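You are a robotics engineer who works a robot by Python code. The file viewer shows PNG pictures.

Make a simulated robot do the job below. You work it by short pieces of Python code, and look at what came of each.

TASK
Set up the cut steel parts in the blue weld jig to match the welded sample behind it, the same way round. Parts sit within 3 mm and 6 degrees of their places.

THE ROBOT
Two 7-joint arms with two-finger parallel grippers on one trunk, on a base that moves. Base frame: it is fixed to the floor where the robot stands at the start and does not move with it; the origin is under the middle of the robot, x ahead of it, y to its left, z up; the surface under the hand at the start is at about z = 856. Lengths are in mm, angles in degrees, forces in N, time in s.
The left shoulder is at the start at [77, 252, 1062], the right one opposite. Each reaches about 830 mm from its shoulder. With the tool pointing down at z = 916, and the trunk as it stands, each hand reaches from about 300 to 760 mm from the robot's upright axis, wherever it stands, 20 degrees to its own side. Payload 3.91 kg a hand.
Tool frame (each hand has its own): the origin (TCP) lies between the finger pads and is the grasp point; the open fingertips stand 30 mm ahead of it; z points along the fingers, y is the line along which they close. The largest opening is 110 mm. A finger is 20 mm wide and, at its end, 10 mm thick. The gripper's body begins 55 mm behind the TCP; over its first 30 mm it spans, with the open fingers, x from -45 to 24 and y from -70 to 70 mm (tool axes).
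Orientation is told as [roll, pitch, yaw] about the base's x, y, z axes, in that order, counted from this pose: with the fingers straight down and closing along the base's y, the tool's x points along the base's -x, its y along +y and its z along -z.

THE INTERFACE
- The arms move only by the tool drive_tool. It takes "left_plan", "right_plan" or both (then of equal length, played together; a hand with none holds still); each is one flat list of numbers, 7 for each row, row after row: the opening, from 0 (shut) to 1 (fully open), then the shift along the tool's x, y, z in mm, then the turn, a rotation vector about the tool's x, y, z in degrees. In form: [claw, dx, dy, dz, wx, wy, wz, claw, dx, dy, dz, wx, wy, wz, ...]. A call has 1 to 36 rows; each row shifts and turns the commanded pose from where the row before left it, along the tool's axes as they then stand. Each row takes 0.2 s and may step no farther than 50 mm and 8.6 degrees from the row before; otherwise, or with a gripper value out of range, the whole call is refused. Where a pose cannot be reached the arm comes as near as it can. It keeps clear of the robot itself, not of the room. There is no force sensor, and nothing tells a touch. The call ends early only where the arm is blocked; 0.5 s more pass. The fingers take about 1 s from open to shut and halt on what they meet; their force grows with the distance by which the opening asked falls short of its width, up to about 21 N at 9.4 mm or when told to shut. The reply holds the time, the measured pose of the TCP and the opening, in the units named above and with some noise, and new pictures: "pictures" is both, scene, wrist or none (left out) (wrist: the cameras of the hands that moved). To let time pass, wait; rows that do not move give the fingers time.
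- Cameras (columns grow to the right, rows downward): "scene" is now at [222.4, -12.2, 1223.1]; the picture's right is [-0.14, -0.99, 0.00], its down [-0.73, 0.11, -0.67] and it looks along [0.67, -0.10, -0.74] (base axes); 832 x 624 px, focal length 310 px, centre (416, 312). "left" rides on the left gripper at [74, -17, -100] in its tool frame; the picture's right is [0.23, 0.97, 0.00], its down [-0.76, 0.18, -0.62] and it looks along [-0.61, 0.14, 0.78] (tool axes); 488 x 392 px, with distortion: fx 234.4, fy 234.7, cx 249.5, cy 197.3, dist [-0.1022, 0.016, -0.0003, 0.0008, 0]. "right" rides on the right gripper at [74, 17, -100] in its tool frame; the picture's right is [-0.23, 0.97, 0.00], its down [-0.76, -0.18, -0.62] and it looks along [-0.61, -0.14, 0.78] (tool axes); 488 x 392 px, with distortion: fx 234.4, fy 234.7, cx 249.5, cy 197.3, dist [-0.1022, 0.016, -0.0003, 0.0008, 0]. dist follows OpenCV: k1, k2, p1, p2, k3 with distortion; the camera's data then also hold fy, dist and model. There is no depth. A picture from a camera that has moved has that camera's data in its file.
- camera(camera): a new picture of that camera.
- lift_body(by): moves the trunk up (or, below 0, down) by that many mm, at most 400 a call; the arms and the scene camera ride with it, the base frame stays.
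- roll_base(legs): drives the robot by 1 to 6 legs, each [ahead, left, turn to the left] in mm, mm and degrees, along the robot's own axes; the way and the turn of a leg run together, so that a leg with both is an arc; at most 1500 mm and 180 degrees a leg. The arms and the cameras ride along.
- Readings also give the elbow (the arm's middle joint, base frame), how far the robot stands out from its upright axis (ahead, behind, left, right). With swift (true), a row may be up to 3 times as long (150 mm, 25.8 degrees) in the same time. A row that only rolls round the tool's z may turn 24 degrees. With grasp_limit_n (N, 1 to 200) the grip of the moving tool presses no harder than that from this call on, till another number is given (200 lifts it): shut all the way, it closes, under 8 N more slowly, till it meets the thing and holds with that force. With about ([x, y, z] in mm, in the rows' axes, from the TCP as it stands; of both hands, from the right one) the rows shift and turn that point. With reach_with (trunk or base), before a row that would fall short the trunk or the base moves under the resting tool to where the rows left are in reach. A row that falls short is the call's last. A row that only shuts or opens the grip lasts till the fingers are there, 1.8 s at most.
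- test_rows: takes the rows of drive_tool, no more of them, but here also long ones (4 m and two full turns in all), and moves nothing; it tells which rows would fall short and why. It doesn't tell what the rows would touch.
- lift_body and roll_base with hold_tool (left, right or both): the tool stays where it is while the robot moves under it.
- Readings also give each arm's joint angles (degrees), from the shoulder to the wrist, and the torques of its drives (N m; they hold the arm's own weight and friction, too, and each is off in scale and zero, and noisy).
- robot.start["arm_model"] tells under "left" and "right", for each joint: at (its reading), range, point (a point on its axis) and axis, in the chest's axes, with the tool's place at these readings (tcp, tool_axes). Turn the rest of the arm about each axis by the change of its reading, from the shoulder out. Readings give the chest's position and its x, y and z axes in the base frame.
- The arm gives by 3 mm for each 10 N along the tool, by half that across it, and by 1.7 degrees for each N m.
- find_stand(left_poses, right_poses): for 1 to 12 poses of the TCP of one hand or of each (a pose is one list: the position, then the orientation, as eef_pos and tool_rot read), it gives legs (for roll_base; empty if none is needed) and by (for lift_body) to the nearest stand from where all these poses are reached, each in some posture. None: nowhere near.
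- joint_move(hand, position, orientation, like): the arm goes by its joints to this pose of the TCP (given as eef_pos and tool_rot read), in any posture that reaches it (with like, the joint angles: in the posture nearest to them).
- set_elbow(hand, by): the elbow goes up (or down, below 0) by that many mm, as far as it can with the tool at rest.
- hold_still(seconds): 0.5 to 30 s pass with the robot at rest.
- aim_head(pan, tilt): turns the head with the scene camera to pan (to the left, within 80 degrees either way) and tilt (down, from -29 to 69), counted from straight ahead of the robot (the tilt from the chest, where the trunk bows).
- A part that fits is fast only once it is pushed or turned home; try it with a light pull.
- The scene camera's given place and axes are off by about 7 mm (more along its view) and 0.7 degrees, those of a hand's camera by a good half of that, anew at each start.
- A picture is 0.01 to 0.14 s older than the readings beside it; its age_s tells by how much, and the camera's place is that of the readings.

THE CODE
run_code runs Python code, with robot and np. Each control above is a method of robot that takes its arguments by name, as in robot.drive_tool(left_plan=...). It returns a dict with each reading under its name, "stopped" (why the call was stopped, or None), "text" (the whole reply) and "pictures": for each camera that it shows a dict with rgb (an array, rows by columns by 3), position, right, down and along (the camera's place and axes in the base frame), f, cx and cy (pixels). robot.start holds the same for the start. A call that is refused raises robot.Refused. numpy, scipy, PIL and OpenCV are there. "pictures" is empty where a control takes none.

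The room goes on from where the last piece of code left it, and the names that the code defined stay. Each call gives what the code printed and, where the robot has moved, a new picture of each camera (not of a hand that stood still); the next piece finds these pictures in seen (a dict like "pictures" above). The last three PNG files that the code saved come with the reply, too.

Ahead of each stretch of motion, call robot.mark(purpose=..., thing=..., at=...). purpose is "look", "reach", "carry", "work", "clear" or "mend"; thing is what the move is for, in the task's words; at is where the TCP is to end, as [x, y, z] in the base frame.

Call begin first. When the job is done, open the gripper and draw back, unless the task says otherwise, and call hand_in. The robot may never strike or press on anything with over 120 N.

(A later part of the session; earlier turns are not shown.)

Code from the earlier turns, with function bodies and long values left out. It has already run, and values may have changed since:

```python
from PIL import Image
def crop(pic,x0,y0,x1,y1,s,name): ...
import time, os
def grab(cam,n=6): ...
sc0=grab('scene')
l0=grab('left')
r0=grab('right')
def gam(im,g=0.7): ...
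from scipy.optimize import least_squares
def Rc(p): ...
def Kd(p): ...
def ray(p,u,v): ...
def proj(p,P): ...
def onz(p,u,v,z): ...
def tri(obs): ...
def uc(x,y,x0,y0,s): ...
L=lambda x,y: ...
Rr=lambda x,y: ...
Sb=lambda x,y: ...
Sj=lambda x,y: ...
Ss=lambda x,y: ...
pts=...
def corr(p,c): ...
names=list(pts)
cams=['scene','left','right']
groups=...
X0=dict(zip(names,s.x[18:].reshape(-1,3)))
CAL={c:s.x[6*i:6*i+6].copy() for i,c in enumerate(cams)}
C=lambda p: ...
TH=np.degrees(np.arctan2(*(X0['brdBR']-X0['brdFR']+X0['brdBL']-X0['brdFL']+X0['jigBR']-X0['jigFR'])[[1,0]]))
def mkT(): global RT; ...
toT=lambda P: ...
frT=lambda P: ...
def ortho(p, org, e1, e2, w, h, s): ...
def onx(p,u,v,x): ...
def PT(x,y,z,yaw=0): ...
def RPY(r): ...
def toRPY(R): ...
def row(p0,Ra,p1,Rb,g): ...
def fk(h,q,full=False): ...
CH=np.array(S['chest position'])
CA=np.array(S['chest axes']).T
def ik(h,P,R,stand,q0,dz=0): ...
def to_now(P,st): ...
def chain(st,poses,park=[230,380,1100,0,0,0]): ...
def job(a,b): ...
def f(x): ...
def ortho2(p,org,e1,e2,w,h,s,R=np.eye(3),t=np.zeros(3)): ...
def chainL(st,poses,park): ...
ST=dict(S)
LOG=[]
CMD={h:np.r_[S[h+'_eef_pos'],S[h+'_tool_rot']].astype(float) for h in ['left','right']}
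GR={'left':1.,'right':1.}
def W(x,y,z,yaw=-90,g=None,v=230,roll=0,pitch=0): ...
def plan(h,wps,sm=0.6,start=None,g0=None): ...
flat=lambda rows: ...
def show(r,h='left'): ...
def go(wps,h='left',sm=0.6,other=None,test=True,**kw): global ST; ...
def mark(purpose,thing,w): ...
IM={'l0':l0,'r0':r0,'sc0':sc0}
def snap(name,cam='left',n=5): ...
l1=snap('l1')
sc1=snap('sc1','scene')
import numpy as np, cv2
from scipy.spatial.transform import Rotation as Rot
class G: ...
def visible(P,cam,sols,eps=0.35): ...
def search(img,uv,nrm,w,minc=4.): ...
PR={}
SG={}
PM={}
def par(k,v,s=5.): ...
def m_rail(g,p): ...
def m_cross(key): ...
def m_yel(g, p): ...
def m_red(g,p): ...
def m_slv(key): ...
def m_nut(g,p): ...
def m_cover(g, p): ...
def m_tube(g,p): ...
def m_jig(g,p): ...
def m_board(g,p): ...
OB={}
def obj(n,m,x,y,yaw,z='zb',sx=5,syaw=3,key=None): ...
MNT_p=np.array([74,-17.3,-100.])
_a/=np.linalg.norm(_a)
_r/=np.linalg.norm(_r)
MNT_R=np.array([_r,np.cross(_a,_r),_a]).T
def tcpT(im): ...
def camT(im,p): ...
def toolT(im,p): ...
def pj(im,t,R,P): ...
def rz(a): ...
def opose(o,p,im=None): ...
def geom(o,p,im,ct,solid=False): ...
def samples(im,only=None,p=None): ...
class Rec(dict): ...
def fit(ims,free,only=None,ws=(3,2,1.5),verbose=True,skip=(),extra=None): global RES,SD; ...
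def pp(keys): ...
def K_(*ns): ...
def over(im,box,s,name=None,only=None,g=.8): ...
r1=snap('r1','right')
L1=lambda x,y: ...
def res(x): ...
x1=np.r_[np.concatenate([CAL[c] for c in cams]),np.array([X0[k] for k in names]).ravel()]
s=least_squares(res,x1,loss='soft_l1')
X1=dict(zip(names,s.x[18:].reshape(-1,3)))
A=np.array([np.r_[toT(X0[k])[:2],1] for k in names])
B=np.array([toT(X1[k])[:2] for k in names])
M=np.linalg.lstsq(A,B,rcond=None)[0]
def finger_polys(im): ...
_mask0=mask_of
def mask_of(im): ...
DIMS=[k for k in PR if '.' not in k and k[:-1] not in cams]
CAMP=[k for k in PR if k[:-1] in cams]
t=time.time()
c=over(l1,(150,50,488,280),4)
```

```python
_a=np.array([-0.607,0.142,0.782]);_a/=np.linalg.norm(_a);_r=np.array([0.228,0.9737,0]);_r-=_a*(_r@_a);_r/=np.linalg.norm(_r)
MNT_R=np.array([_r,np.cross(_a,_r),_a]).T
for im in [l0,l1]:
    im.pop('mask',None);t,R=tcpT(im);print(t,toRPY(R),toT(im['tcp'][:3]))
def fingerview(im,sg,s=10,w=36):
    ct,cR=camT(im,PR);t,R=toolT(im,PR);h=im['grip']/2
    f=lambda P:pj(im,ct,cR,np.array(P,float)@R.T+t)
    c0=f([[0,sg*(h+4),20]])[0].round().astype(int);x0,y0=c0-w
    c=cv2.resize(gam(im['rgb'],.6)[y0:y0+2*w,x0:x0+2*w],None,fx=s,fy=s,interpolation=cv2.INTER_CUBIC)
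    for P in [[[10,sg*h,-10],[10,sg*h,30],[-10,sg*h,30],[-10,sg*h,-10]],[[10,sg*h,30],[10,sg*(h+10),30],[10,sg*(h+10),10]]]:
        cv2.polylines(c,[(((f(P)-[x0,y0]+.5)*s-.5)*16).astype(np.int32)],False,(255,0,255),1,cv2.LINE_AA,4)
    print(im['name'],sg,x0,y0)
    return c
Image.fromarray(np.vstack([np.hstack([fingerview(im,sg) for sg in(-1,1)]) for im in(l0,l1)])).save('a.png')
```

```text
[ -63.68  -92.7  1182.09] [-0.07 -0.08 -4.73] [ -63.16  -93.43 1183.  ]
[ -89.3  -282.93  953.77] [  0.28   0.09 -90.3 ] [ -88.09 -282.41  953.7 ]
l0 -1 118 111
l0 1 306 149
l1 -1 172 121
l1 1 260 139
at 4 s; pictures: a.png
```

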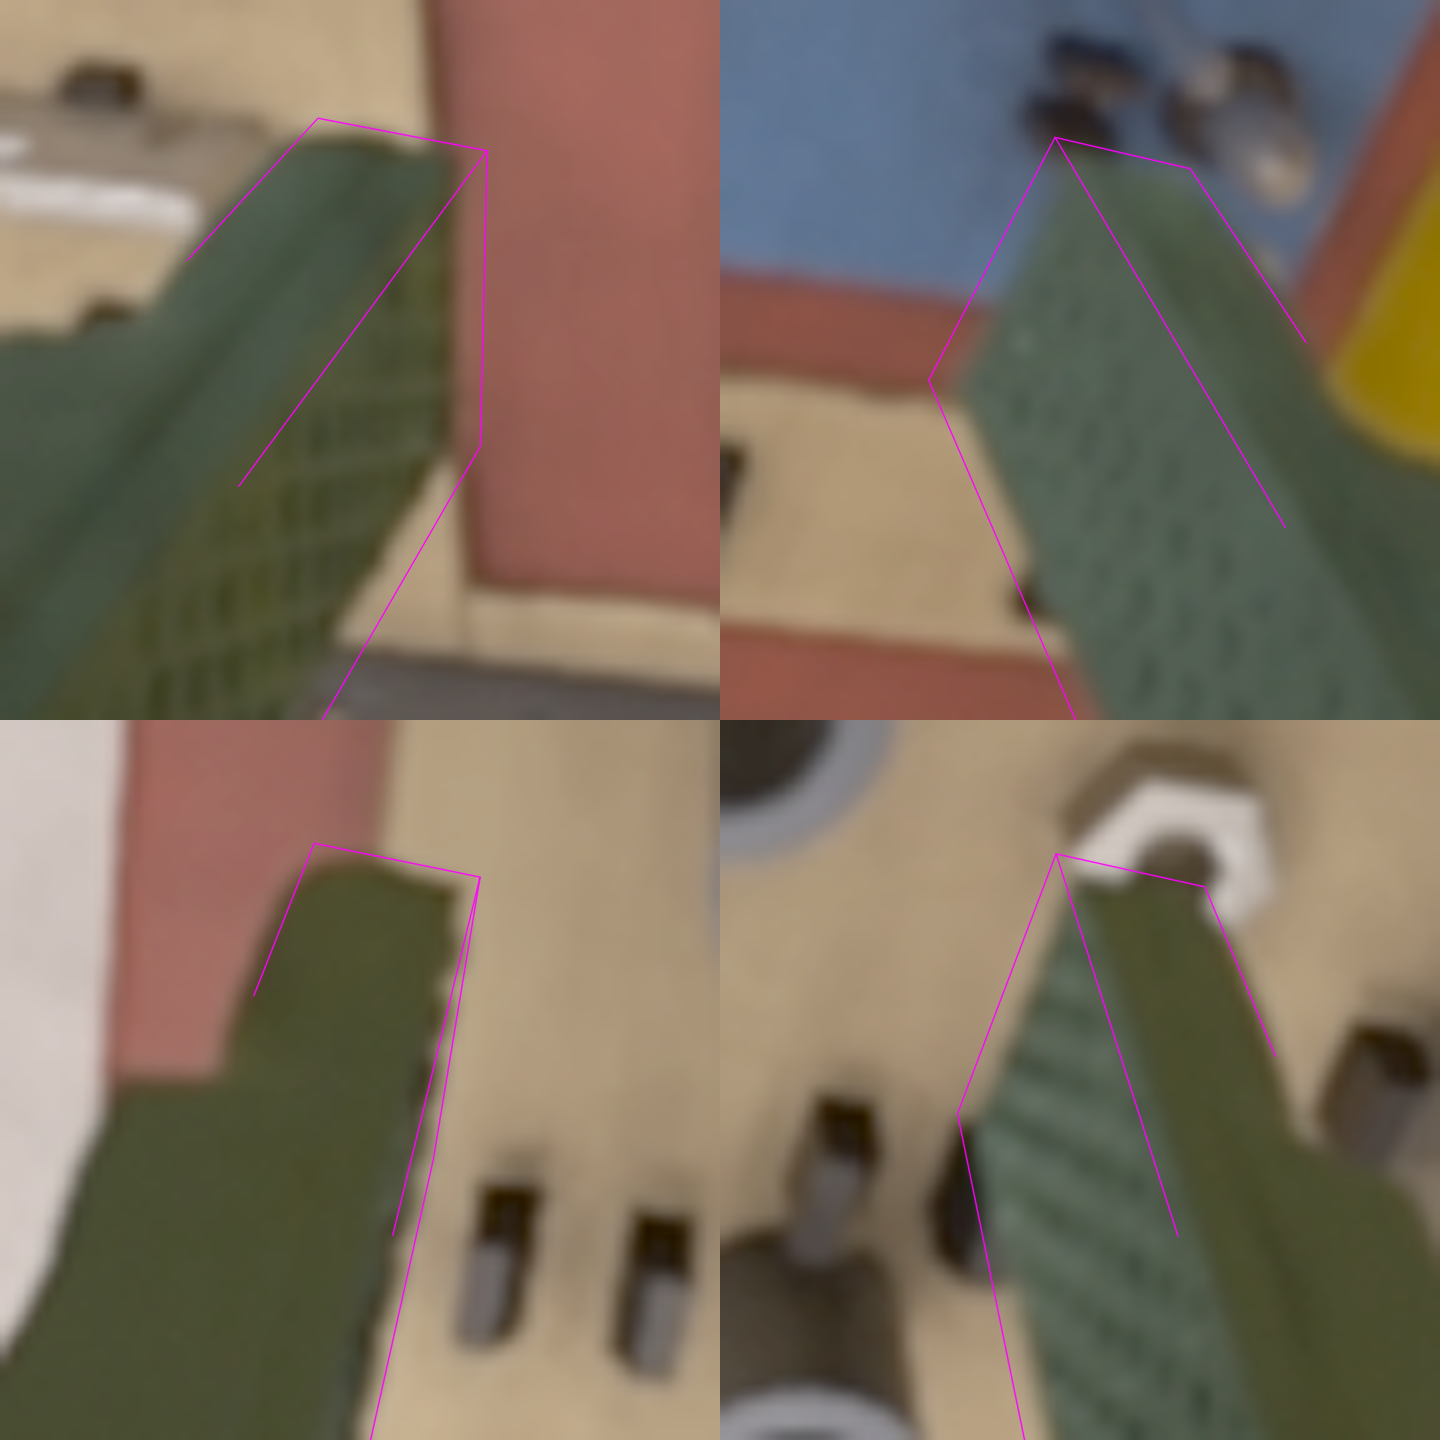

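```python
fo=[(l0,-1,1,uc(455,150,118,111,10)),(l0,-1,-1,uc(452,455,118,111,10)),(l0,1,1,uc(350,150,306,149,10)),(l0,1,-1,uc(238,392,306,149,10)),(l1,-1,1,uc(458,167,172,121,10)),(l1,1,1,uc(355,158,260,139,10)),(l1,1,-1,uc(258,410,260,139,10))]
def f(x):
    p=dict(PR);p['left0'],p['left1'],p['left2']=x[:3];r=[]
    for im,sg,a,uv in fo:
        ct,cR=camT(im,p);t,R=toolT(im,p)
        r+=list(pj(im,ct,cR,np.array([[a*x[4],sg*(im['grip']/2+x[3]),30]])@R.T+t)[0]-uv)
    return np.array(r)
s=least_squares(f,[0,0,0,0,10]);print(s.x,s.fun,np.sqrt(np.diag(np.linalg.inv(s.jac.T@s.jac)))*.4)
print('tool-frame offset: fingers',MNT_R@s.x[:3],'scene fit',MNT_R@[PR['left0'],PR['left1'],PR['left2']])
```

```text
[-2.44  2.49  2.44  1.11  9.83] [ 0.14  0.8  -0.   -0.34  0.8   0.45 -0.71  0.25 -0.2  -0.18  0.09 -0.74 -0.15 -0.26] [0.1  0.18 0.92 0.28 0.12]
tool-frame offset: fingers [-3.93 -1.59  0.36] scene fit [-3.7  -1.7  -1.59]
at 4 s; pictures: none, as the robot has not moved
```

```python
for i in range(3): PM[f'left{i}']=s.x[i];SG[f'left{i}']=[.3,.35,.6][i]
for im in IM.values(): im.pop('mask',None)
fit([sc0,l0,r0,l1,r1],set(PR),ws=(2,1.5,1.5))
pp(CAMP);pp(['zb','zj','sH1','sR','sr','px','py']+K_('s1','jig'))
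def here():
    im=IM[LAST] if 'LAST' in globals() else l1
    t,R=toolT(im,PR);return np.r_[t,toRPY(R)]
def cmdT(h='left'): return np.r_[toT(CMD[h][:3]),CMD[h][3:5],CMD[h][5]-TH]
print(here(),cmdT())
```

```text
n 8636 median 0.21
scene0=7.51(0.33)  scene1=2.59(0.43)  scene2=11.37(0.41)  scene3=1.00(0.04)  scene4=0.31(0.04)  scene5=0.28(0.03)  left0=-2.38(0.18)  left1=2.50(0.31)  left2=1.99(0.43)  left3=0.14(0.05)  left4=0.03(0.03)  left5=0.15(0.03)  right0=-0.61(0.39)  right1=-4.60(0.51)  right2=10.20(0.51)  right3=0.41(0.05)  right4=-0.14(0.04)  right5=-0.16(0.03)
zb=856.62(0.57)  zj=866.63(0.68)  sH1=27.21(0.20)  sR=13.36(0.05)  sr=8.20(0.07)  px=54.81(0.09)  py=144.20(0.17)  jig.x=5.96(0.26)  jig.y=-0.46(0.22)  jig.a=0.01(0.05)  s1.x=-82.37(0.16)  s1.y=-284.34(0.22)  s1.a=-0.01(3.00)
[ -89.3  -282.93  953.77    0.28    0.09  -90.3 ] [ -86.4 -282.5  955.     0.     0.   -90. ]
at 4 s; pictures: none, as the robot has not moved
```

```python
def look(name,n=4,obs=None,stand='cur'):
    global LAST
    im=snap(name,'left',n);im['obs']={k:dict(v) for k,v in (obs or OB).items()};im['stand']=STAND;LAST=name
    t,R=tcpT(im);e=np.r_[t,toRPY(R)]-cmdT();e[5]=(e[5]+180)%360-180
    print(name,'true',np.r_[t,toRPY(R)],'true-cmd',e,'read-true',toT(im['tcp'][:3])-t);return im
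STAND=None;LAST='l1'
def rebase():
    t,R=tcpT(IM[LAST]);o=toRPY(R);o[2]+=360*round((CMD['left'][5]-TH-o[2])/360)
    CMD['left']=np.r_[frT(t),o[0],o[1],o[2]+TH]
rebase()
w=W(PR['s1.x'],PR['s1.y'],PR['zb']+6+30,-90,v=90)
mark('reach','short sleeve',w)
go([W(PR['s1.x'],PR['s1.y'],930,-90,v=90),w],sm=.4)
l2=look('l2')
over(l2,(130,40,488,280),4,'a.png');
```

```text
t 5.0 stop None T [ -80.13 -282.07  894.2 ] rot [ -0.2    0.2  -89.71] grip 46.4 err [ 2.04  2.45  1.58 -0.2   0.2   0.29] q [125.1, 2.0, -89.3, 96.3, 93.2, -90.5, 9.4]
l2 true [ -80.49 -283.69  893.81   -0.24    0.17  -89.78] true-cmd [ 1.88  0.65  1.19 -0.24  0.17  0.22] read-true [0.35 1.62 0.39]
at 5 s; pictures: scene, left, a.png
```

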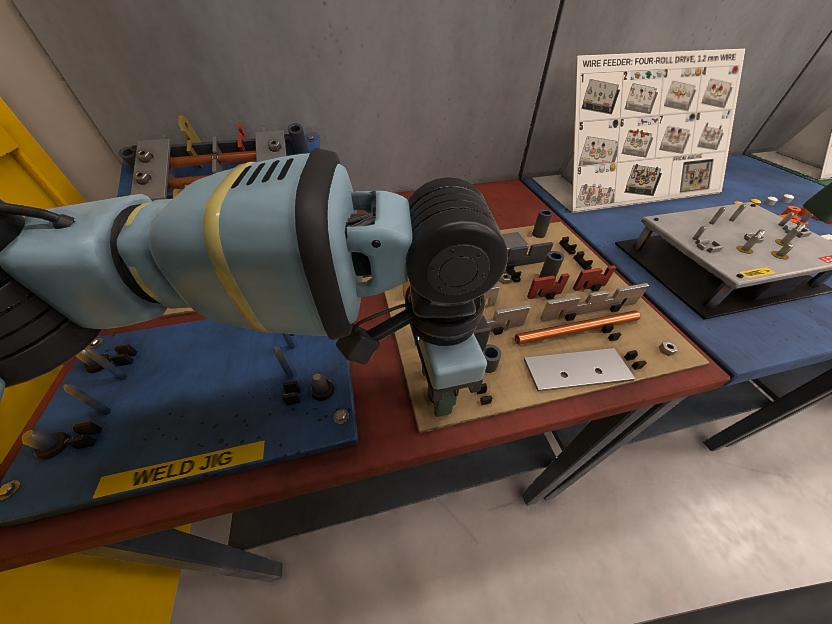

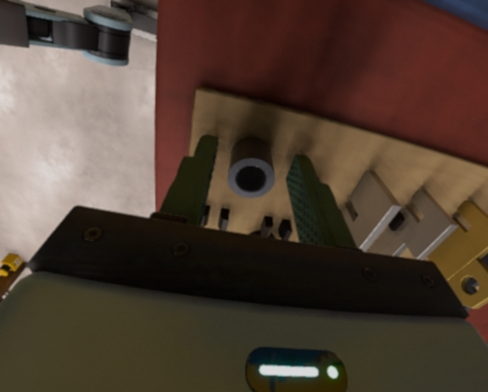

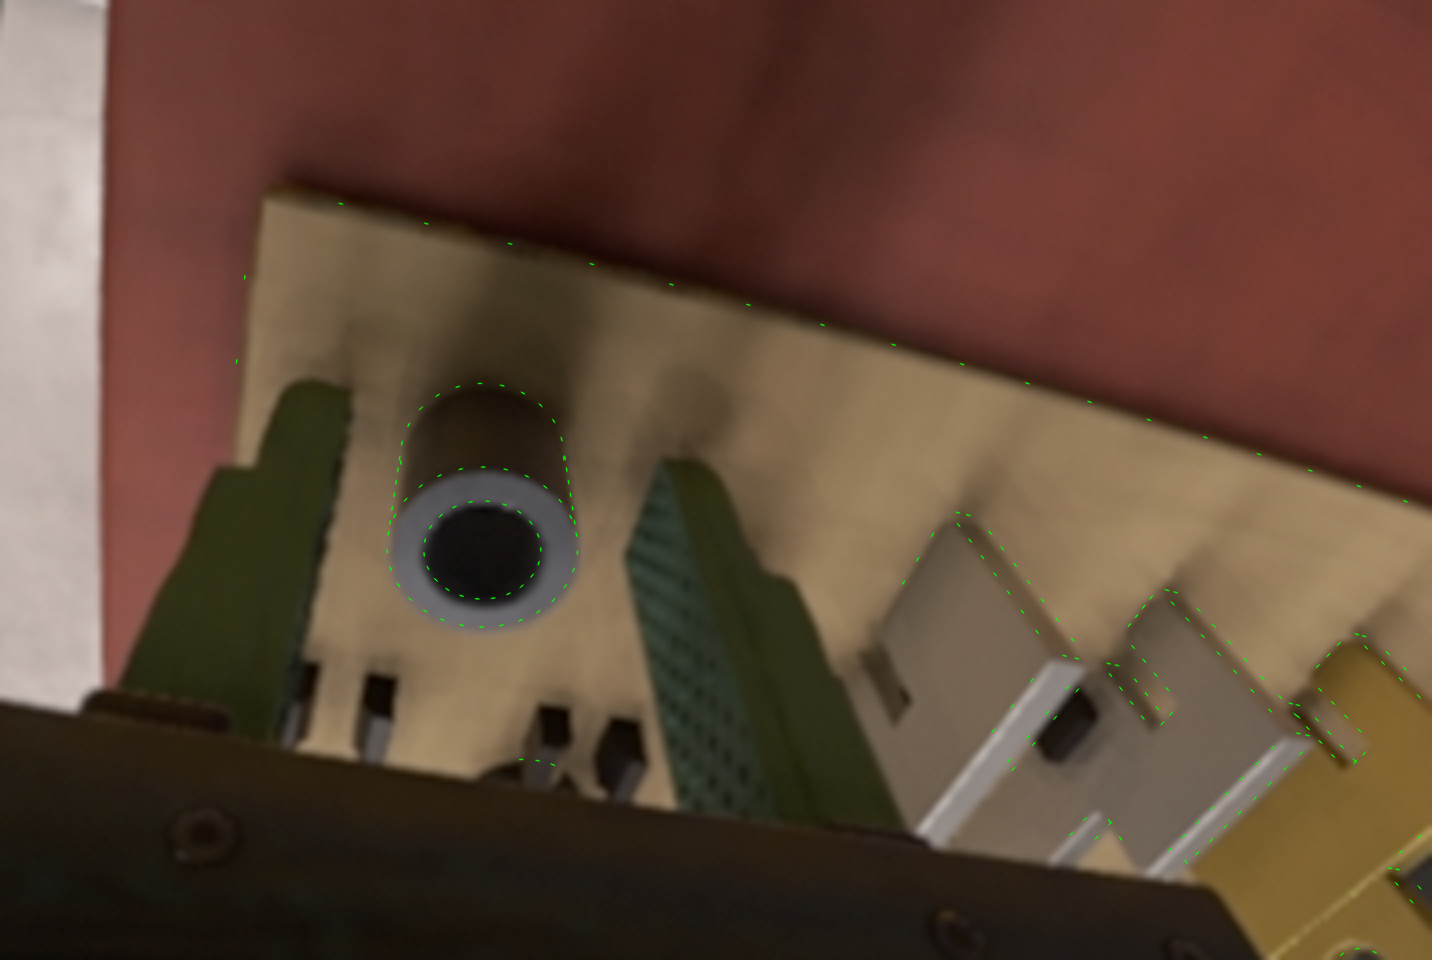

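```python
def CC(im):
    t,R=camT(im,PR);q=dict(im);q['position']=frT(t);q['right'],q['down'],q['along']=(RT@R).T;return q
print('yellow thing',[ (z,onz(CC(l1),18,261,z)) for z in(0,300,600)],tri([(CC(l1),17,261),(CC(l2),11,265)]))
print('foot',onz(CC(l1),168,15,10),onz(CC(l1),164,40,10),'ankle',onz(CC(l1),125,45,100))
sc=CC(sc0);ll=CC(l0)
for z in(0,100,200,300): print(z,onz(sc,181,572,z),onz(sc,172,622,z),onz(ll,*L(1116,2)[1:],z),onz(ll,*L(1087,100)[1:],z))
print('dark thing',[onz(sc,*q,0) for q in[(640,622),(830,592)]])
print(ST['left_elbow'],ST['stands out'],ST['right_elbow'])
q,e=ik('left',frT([-49,144,990]),RPY([0,0,-85]),(0,0,0),np.array(ST['left_joint angles']));print(q,CA@fk('left',q,True)[2][3]+CH)
crop(gam(l1['rgb']),0,0,200,320,4,'a.png')
```

```text
yellow thing [(0, array([-1007.85, -2028.18,     0.  ])), (300, array([ -612.06, -1452.97,   300.  ])), (600, array([-216.28, -877.76,  600.  ]))] (array([ -966.73, -1964.62,    36.19]), [[0.4, 0.2], [-0.4, -0.2]])
foot [ 93.87 -68.21  10.  ] [  90.56 -155.44   10.  ] ankle [ -21.05 -194.78  100.  ]
0 [402.82 665.95   0.  ] [293.26 652.06   0.  ] [125.65 603.46   0.  ] [256.93 619.94   0.  ]
100 [388.33 609.36 100.  ] [287.8  596.62 100.  ] [142.86 563.94 100.  ] [263.9  579.13 100.  ]
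200 [373.83 552.77 200.  ] [282.33 541.17 200.  ] [160.08 524.41 200.  ] [270.88 538.31 200.  ]
300 [359.33 496.18 300.  ] [276.87 485.73 300.  ] [177.3  484.88 300.  ] [277.85 497.5  300.  ]
dark thing [array([  96.5 , -629.13,    0.  ]), array([   68.91, -1215.1 ,     0.  ])]
[409.5, 234.1, 1080.4] [482.0, 311.0, 312.0, 637.0] [157.2, -569.9, 1126.4]
[ 133.2    72.63  -80.32  121.03  103.53 -105.39  -34.48] [ 202.02  561.31 1091.7 ]
at 5 s; pictures: a.png
```

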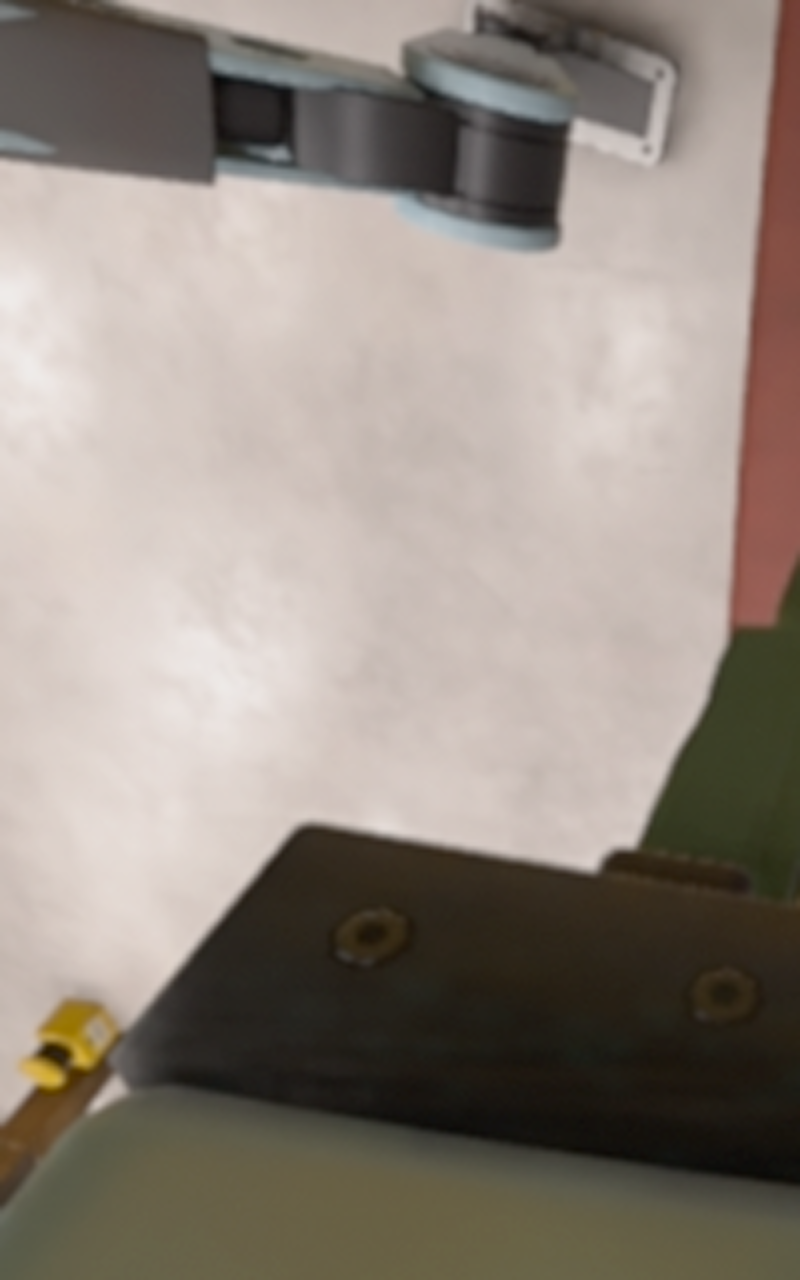

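```python
print(proj(CC(l1),np.array([[80,-700,0],[80,-1000,0],[-200,-600,0]])))
c=cmdT()+np.array([2.9-.5,.43+.7,1.23-.9,-.28-.07,-.09-.08,.3]);CMD['left']=np.r_[frT(c[:3]),c[3],c[4],c[5]+TH]
def grip(mm,h='left',**kw):
    global ST
    r=robot.drive_tool(**{h+'_plan':[mm/110.,0,0,0,0,0,0]},pictures='none',**kw);GR[h]=mm/110.;ST=r;LOG.append({k:v for k,v in r.items() if k!='pictures'});show(r,h);return r
grip(0)
l3=look('l3')
w=W(20,-215,1000,-90)
mark('carry','short sleeve',w)
go([W(PR['s1.x'],PR['s1.y'],965,-90,v=150),w])
OB.pop('s1')
def hold(n,m,key,t,Rl,st=1.5,sr=1.5):
    OB[n]=dict(m=m,key=key,kind='hand',R0=Rl)
    for a,v in zip('xyz',t): par(f'{key}.{a}',v,st)
    for a in('rx','ry','a'): par(f'{key}.{a}',0,sr)
t,R=toolT(l3,PR);tl=R.T@(np.array([PR['s1.x'],PR['s1.y'],PR['zb']])-t);print(tl);tl[1]=0
hold('s1',m_slv('sH1'),'s1h',tl,R.T)
l3['obs']={k:dict(v) for k,v in OB.items()}
l4=look('l4')
Image.fromarray(np.vstack([over(l3,(130,80,488,240),4),over(l4,(130,0,488,240),4)])).save('a.png')
```

```text
[[151.13 156.94]
 [148.45 200.32]
 [ 95.27 125.01]]
t 5.8 stop None T [ -80.02 -283.09  894.8 ] rot [ -0.2    0.2  -89.71] grip 26.3 err [-0.06  0.12  1.85  0.15  0.37 -0.01] q [125.1, 1.9, -89.3, 96.0, 93.2, -90.5, 9.3]
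l3 true [ -80.26 -284.01  894.19   -0.29    0.09  -89.67] true-cmd [-0.29 -0.8   1.24  0.06  0.26  0.03] read-true [0.24 0.92 0.61]
t 8.0 stop None T [  21.91 -215.5  1001.  ] rot [  0.3   -0.1  -90.21] grip 26.4 err [ 1.94 -0.33  1.    0.3  -0.1  -0.21] q [133.6, 10.5, -83.0, 83.5, 100.1, -100.0, -10.8]
[-0.38 -1.92 37.58]
l4 true [  21.07 -216.7  1001.81    0.19   -0.19  -90.18] true-cmd [ 1.07 -1.7   1.81  0.19 -0.19 -0.18] read-true [ 0.84  1.2  -0.81]
at 8 s; pictures: scene, left, a.png
```

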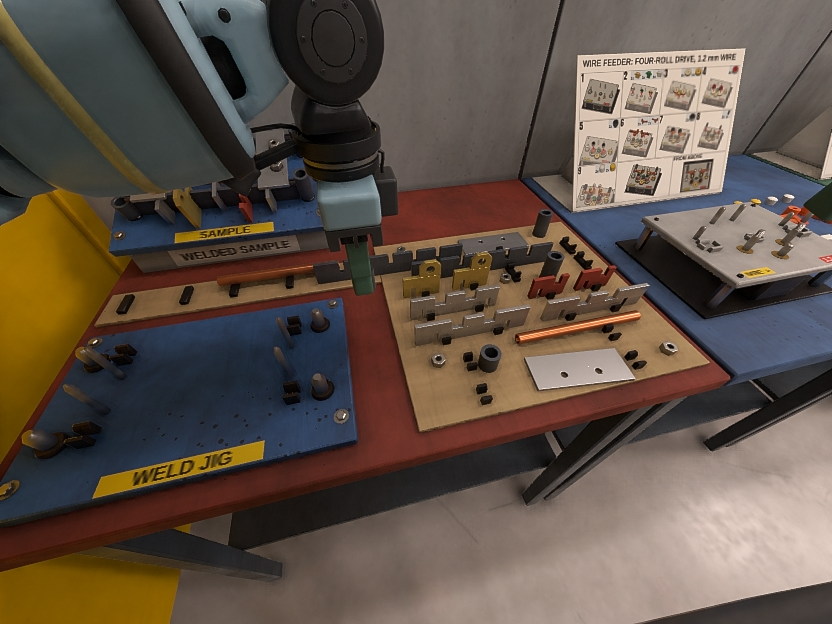

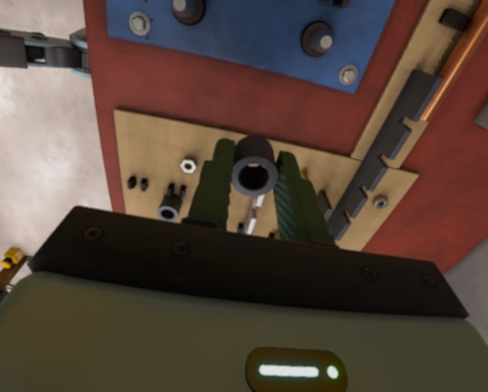

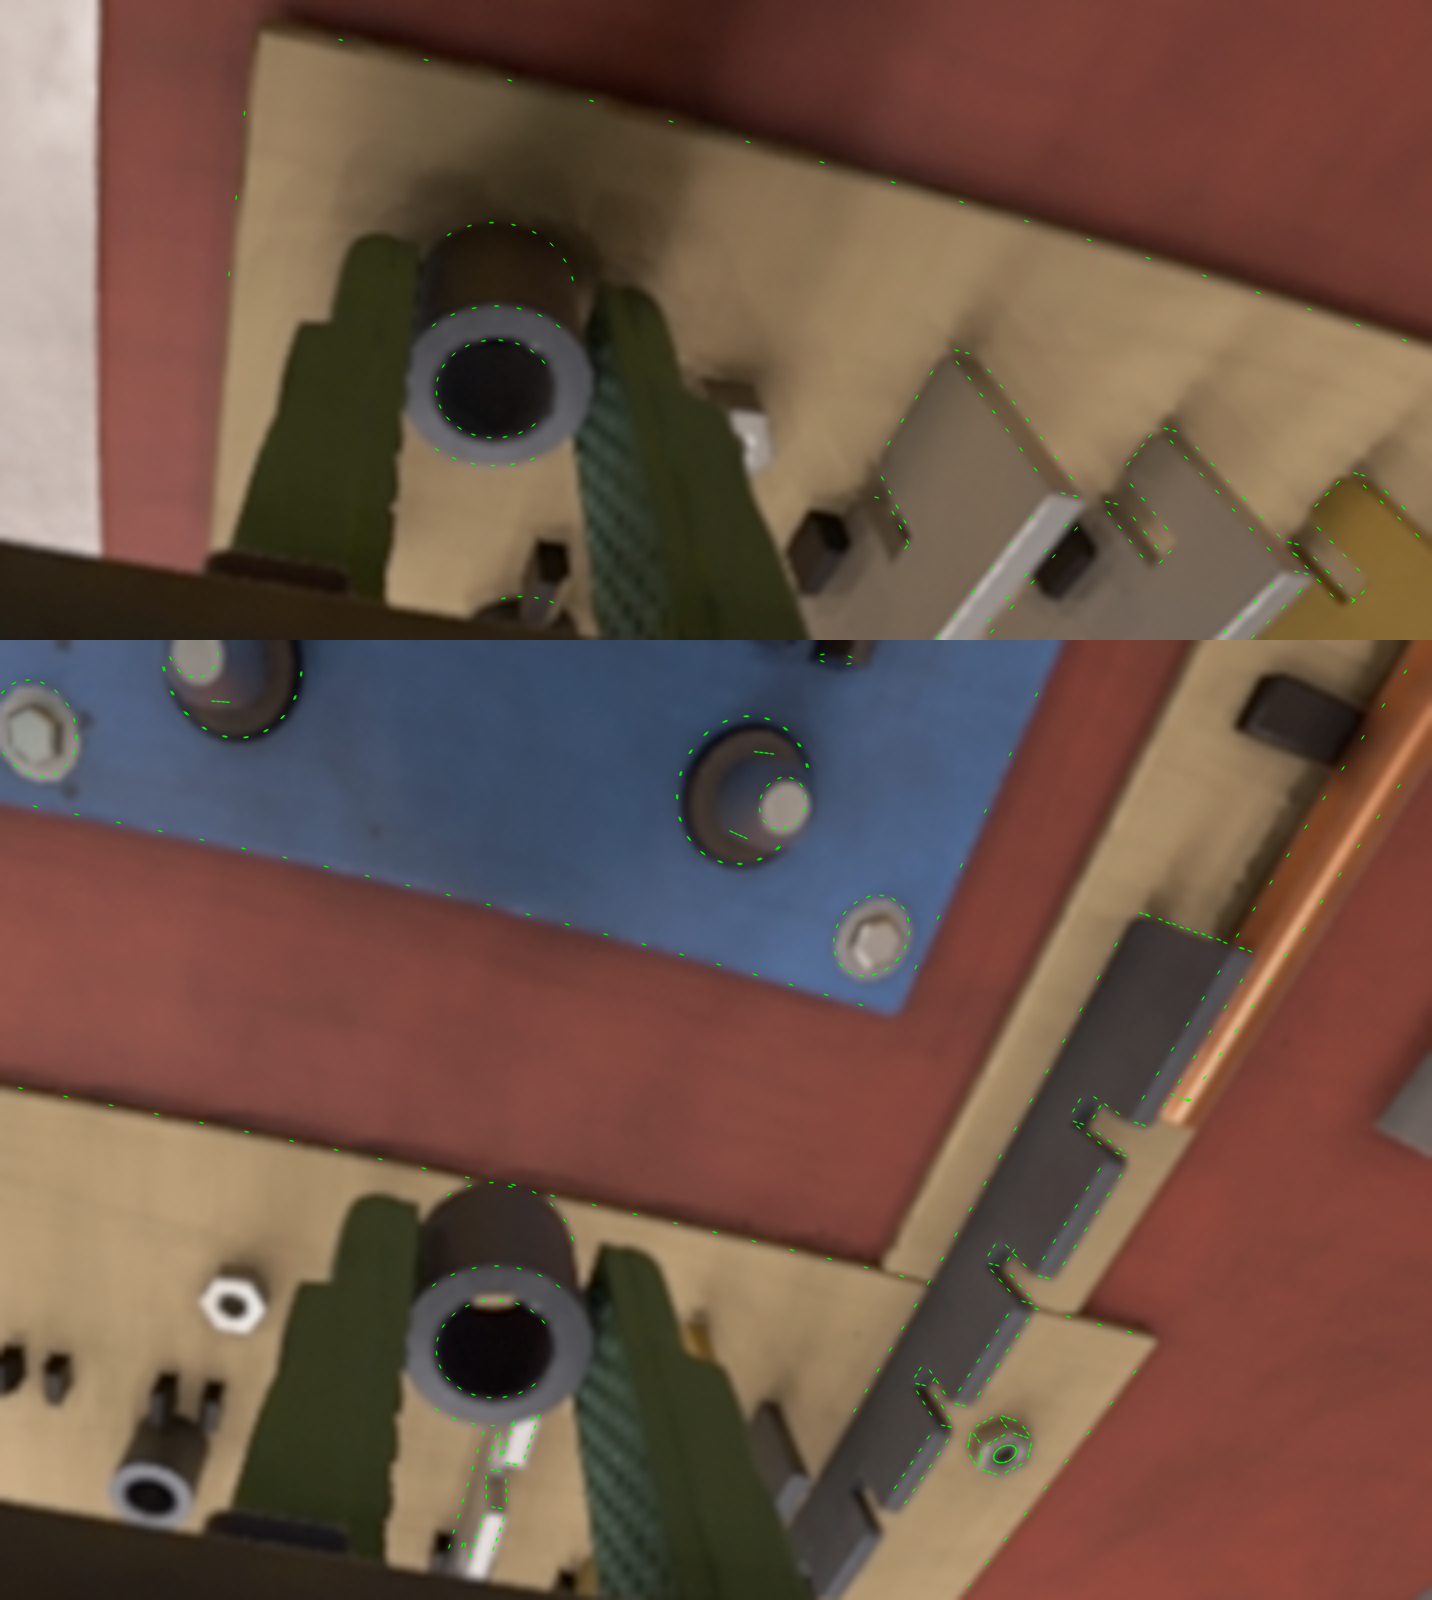

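```python
def finger_polys(im):
    h=im['grip']/2;out=[];ct,cR=camT(im,PR);t,R=toolT(im,PR)
    for sg in(1,-1):
        for (x,y0,y1,z0,z1) in[(10,1,10,0,30),(10,1,15,-10,8),(10,1,20,-50,-12)]:
            P=np.array([[a*x,sg*(h+b),c] for a in(1,-1) for b in(y0,y1) for c in np.linspace(z0,z1,5)])
            out.append(cv2.convexHull(pj(im,ct,cR,P@R.T+t).astype(np.float32)).reshape(-1,2).round().astype(np.int32))
    return out
for im in IM.values(): im.pop('mask',None)
def chain2(st,poses):
    p,R=CMD['left'][:3],RPY(CMD['left'][3:]);rr=[]
    for P in poses:
        p1,R1=to_now(P,st); rr+=row(p,R,p1,R1,0);p,R=p1,R1
    return robot.test_rows(left_plan=[float(a) for a in rr])['text']
def job(a,b):
    up=lambda t:(t[0],t[1],975,t[3])
    return [PT(20,-215,1000,-90),PT(*up(a)),PT(*a),PT(*up(a)),PT((a[0]+b[0])/2+20,(a[1]+b[1])/2,985,(a[3]+b[3])/2),PT(*up(b)),PT(*b)]
J=dict(railF=((136,-430,900,-90),(-49,0,910,-90)),lugF=((101,-320,910,-90),(-70,42,920,-180)),redF=((51,-590,900,-90),(-62,-42,910,-180)),xB=((0,-559,900,-90),(6,-85,910,0)),xA=((0,-359,900,-90),(6,85,910,0)),
 nut1=((-36,-298,888,-90),(-18,104,940,-90)),slv2=((-55,-363,892,-90),(60,144,905,-90)),slv4=((220,-592,910,-90),(60,-144,920,-90)),slv3=((88,-535,910,-90),(-49,-144,920,-90)),nut2=((-93,-619,888,-90),(-18,-104,940,-90)),pl2=((208,-485,888,-90),(6,95,940,0)),pl1=((-90,-478,888,-96),(6,-95,940,0)),tube2=((203,-80,895,-90),(30,0,920,-90)))
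for st in [(75,-295,-10)]:
    print(st)
    for k,(a,b) in J.items(): print('  ',k,chain2(st,job(a,b))[:170])
```

```text
(75, -295, -10)
   railF every row is in reach
   lugF every row is in reach
   redF every row is in reach
   xB every row is in reach
   xA every row is in reach
   nut1 every row is in reach
   slv2 every row is in reach
   slv4 every row is in reach
   slv3 every row is in reach
   nut2 every row is in reach
   pl2 every row is in reach
   pl1 every row is in reach
   tube2 every row is in reach
at 8 s; pictures: scene
```

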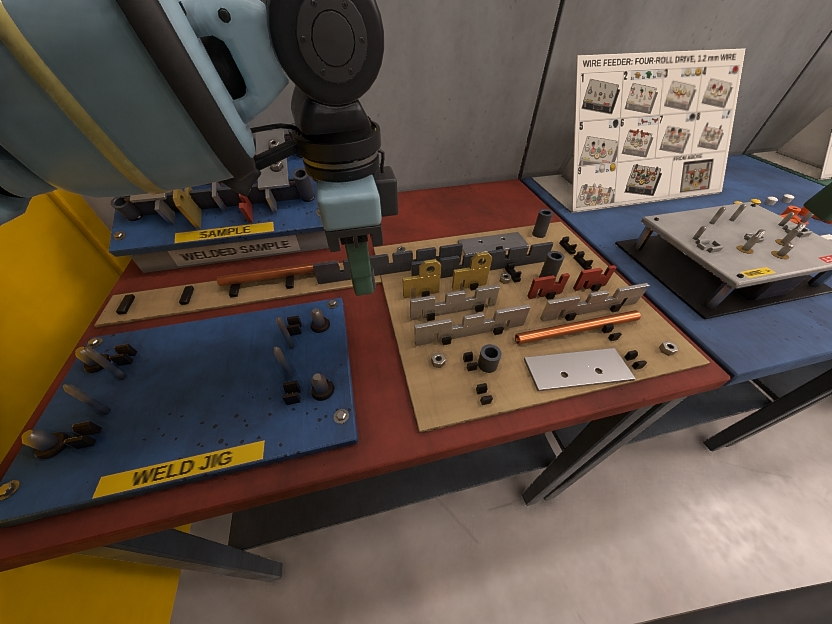

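```python
mark('carry','short sleeve',CMD['left'])
r=robot.roll_base(legs=[[98,-285,-10]],hold_tool='left');print(r['text']);ST=r
for a,s_ in [('x',3),('y',3),('z',1),('a',.5),('rx',.1),('ry',.1)]: par('B.'+a,0,s_)
STAND='B'
l5=look('l5')
over(l5,(80,0,488,240),3.5,'a.png');
```

```text
clock: 14.7
left_eef_pos: [511.0, 2.5, 1001.0]
left_tool_rot: [0.1, 0.2, -84.7]
left_grip_width: 26.4
left_joint angles: [131.8, 77.2, -75.4, 125.3, 105.9, -108.1, -24.4]
left_joint torques: [10.03, -2.55, 7.46, -1.58, -0.03, -0.08, 0.06]
left_elbow: [342.4, 237.9, 1087.6]
right_eef_pos: [397.6, -784.0, 1119.0]
right_tool_rot: [0.2, -10.0, -9.5]
right_grip_width: 109.9
right_joint angles: [161.3, 77.4, -89.0, 109.9, -72.7, 115.0, -143.4]
right_joint torques: [8.09, -5.96, 5.37, -3.02, -0.05, -0.07, 0.13]
right_elbow: [134.6, -879.5, 1129.1]
trunk travel left (down, up): [-326.0, 188.0]
robot x, y, heading: [73.9, -293.1, -9.7]
stands out: [441.0, 311.0, 640.0, 637.0]
chest position: [133.4, -304.3, 1073.4]
chest axes: [[0.8347, -0.1392, -0.5328], [0.1647, 0.9863, 0.0003], [0.5255, -0.088, 0.8462]]
head pan, tilt: [-8.3, 47.7]
l5 true [  19.96 -213.3  1001.15    0.27    0.1   -89.54] true-cmd [-0.04  1.7   1.15  0.27  0.1   0.46] read-true [ 0.73  0.02 -0.15]
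at 15 s; pictures: scene, right, a.png
```

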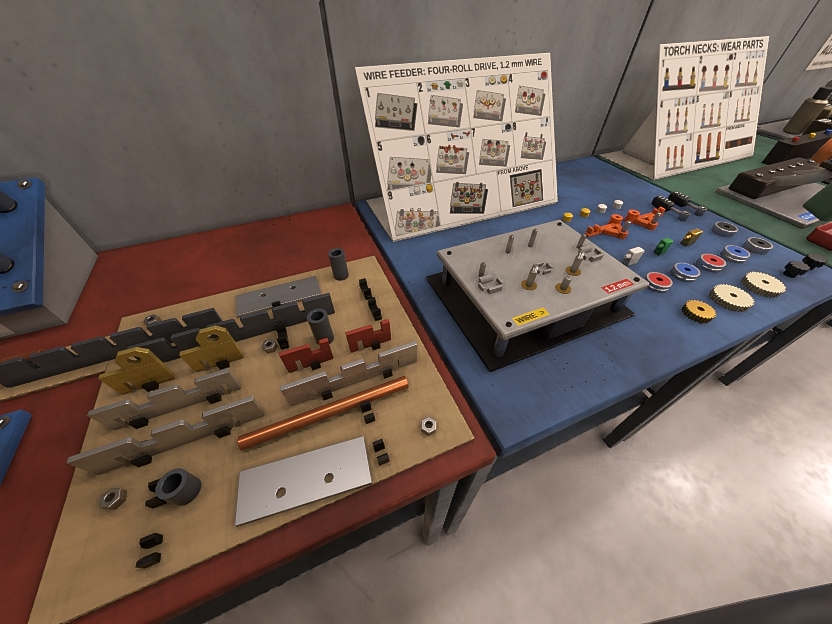

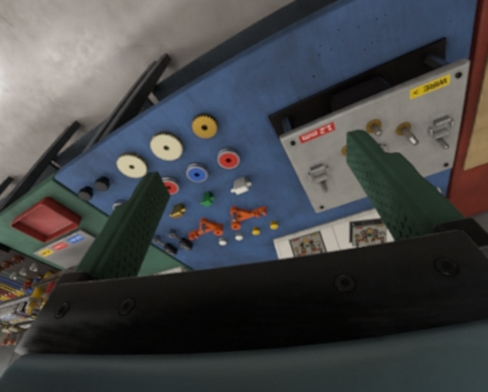

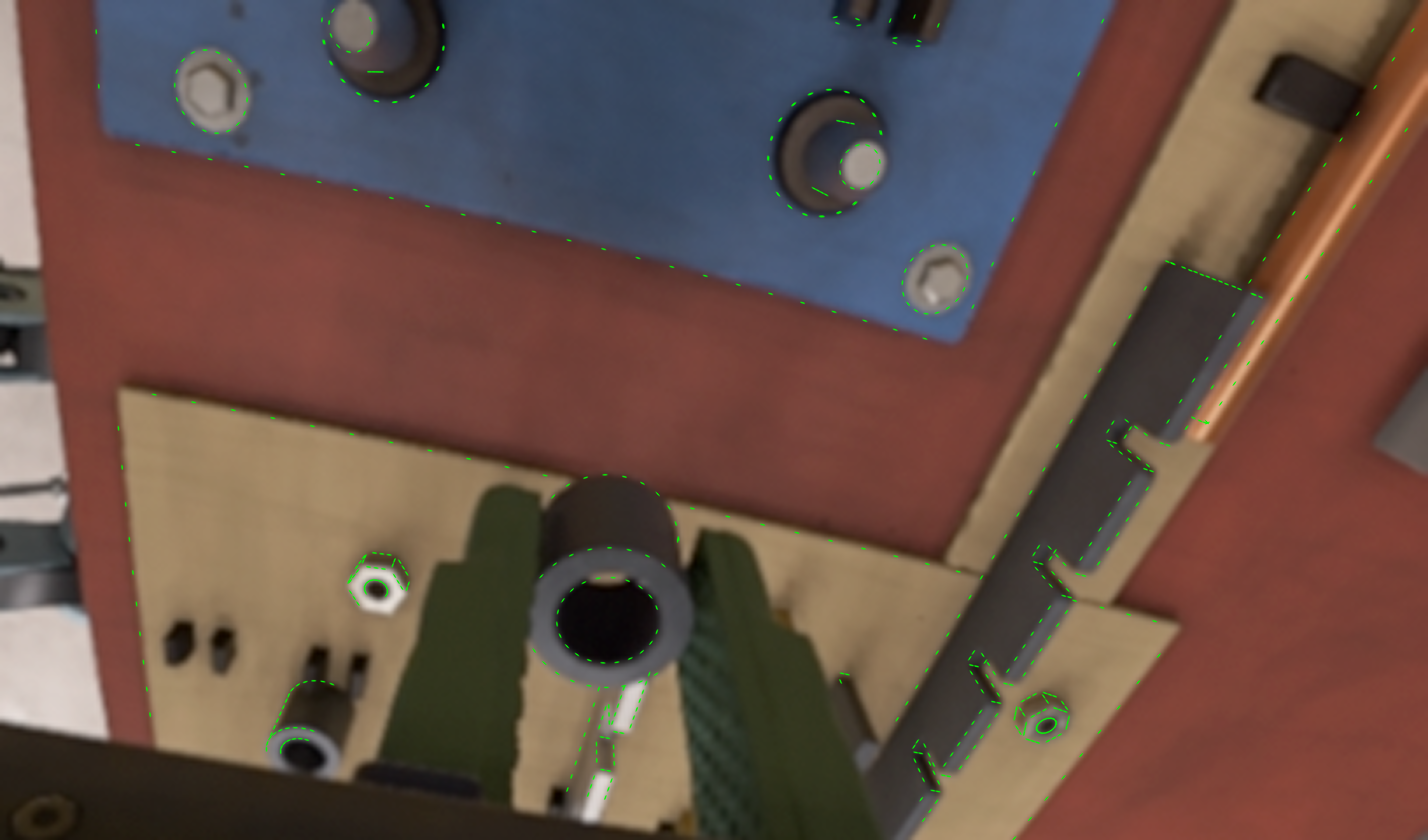

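```python
def looks(name,hide=None):
    im=snap(name,'scene',3);im['obs']={k:dict(v) for k,v in OB.items() if v['kind']=='table'};im['stand']=STAND;im['hide']=hide or [];return im
sc2=looks('sc2')
def jigpt(x,y): return (rz(PR['jig.a'])@[x,y,0]+[PR['jig.x'],PR['jig.y'],0])[:2]
tx,ty=jigpt(-PR['px'],PR['py'])
w=W(tx,ty,985,-90)
mark('carry','short sleeve',w)
r=robot.aim_head(pan=55,tilt=45);ST=r
sc3=looks('sc3')
go([W(0,20,1000,-90),w])
print(ST['left_elbow'],ST['stands out'])
l6=look('l6');sc4=looks('sc4')
over(l6,(80,0,488,260),3.5,'a.png');Image.fromarray(gam(sc3['rgb'],.8)).save('b.png')
```

```text
t 19.1 stop None T [-49.77 145.59 985.9 ] rot [  0.1    0.2  -89.51] grip 26.4 err [-1.05  1.77  0.9   0.1   0.2   0.49] q [105.8, 117.9, -64.0, 94.3, 98.5, -100.7, -96.3]
[121.2, 264.3, 1112.4] [433.0, 311.0, 788.0, 637.0]
l6 true [-50.19 145.64 986.18   0.18   0.06 -89.58] true-cmd [-1.32  1.9   1.18  0.18  0.06  0.42] read-true [ 0.43 -0.05 -0.28]
at 19 s; pictures: scene, left, a.png, b.png
```

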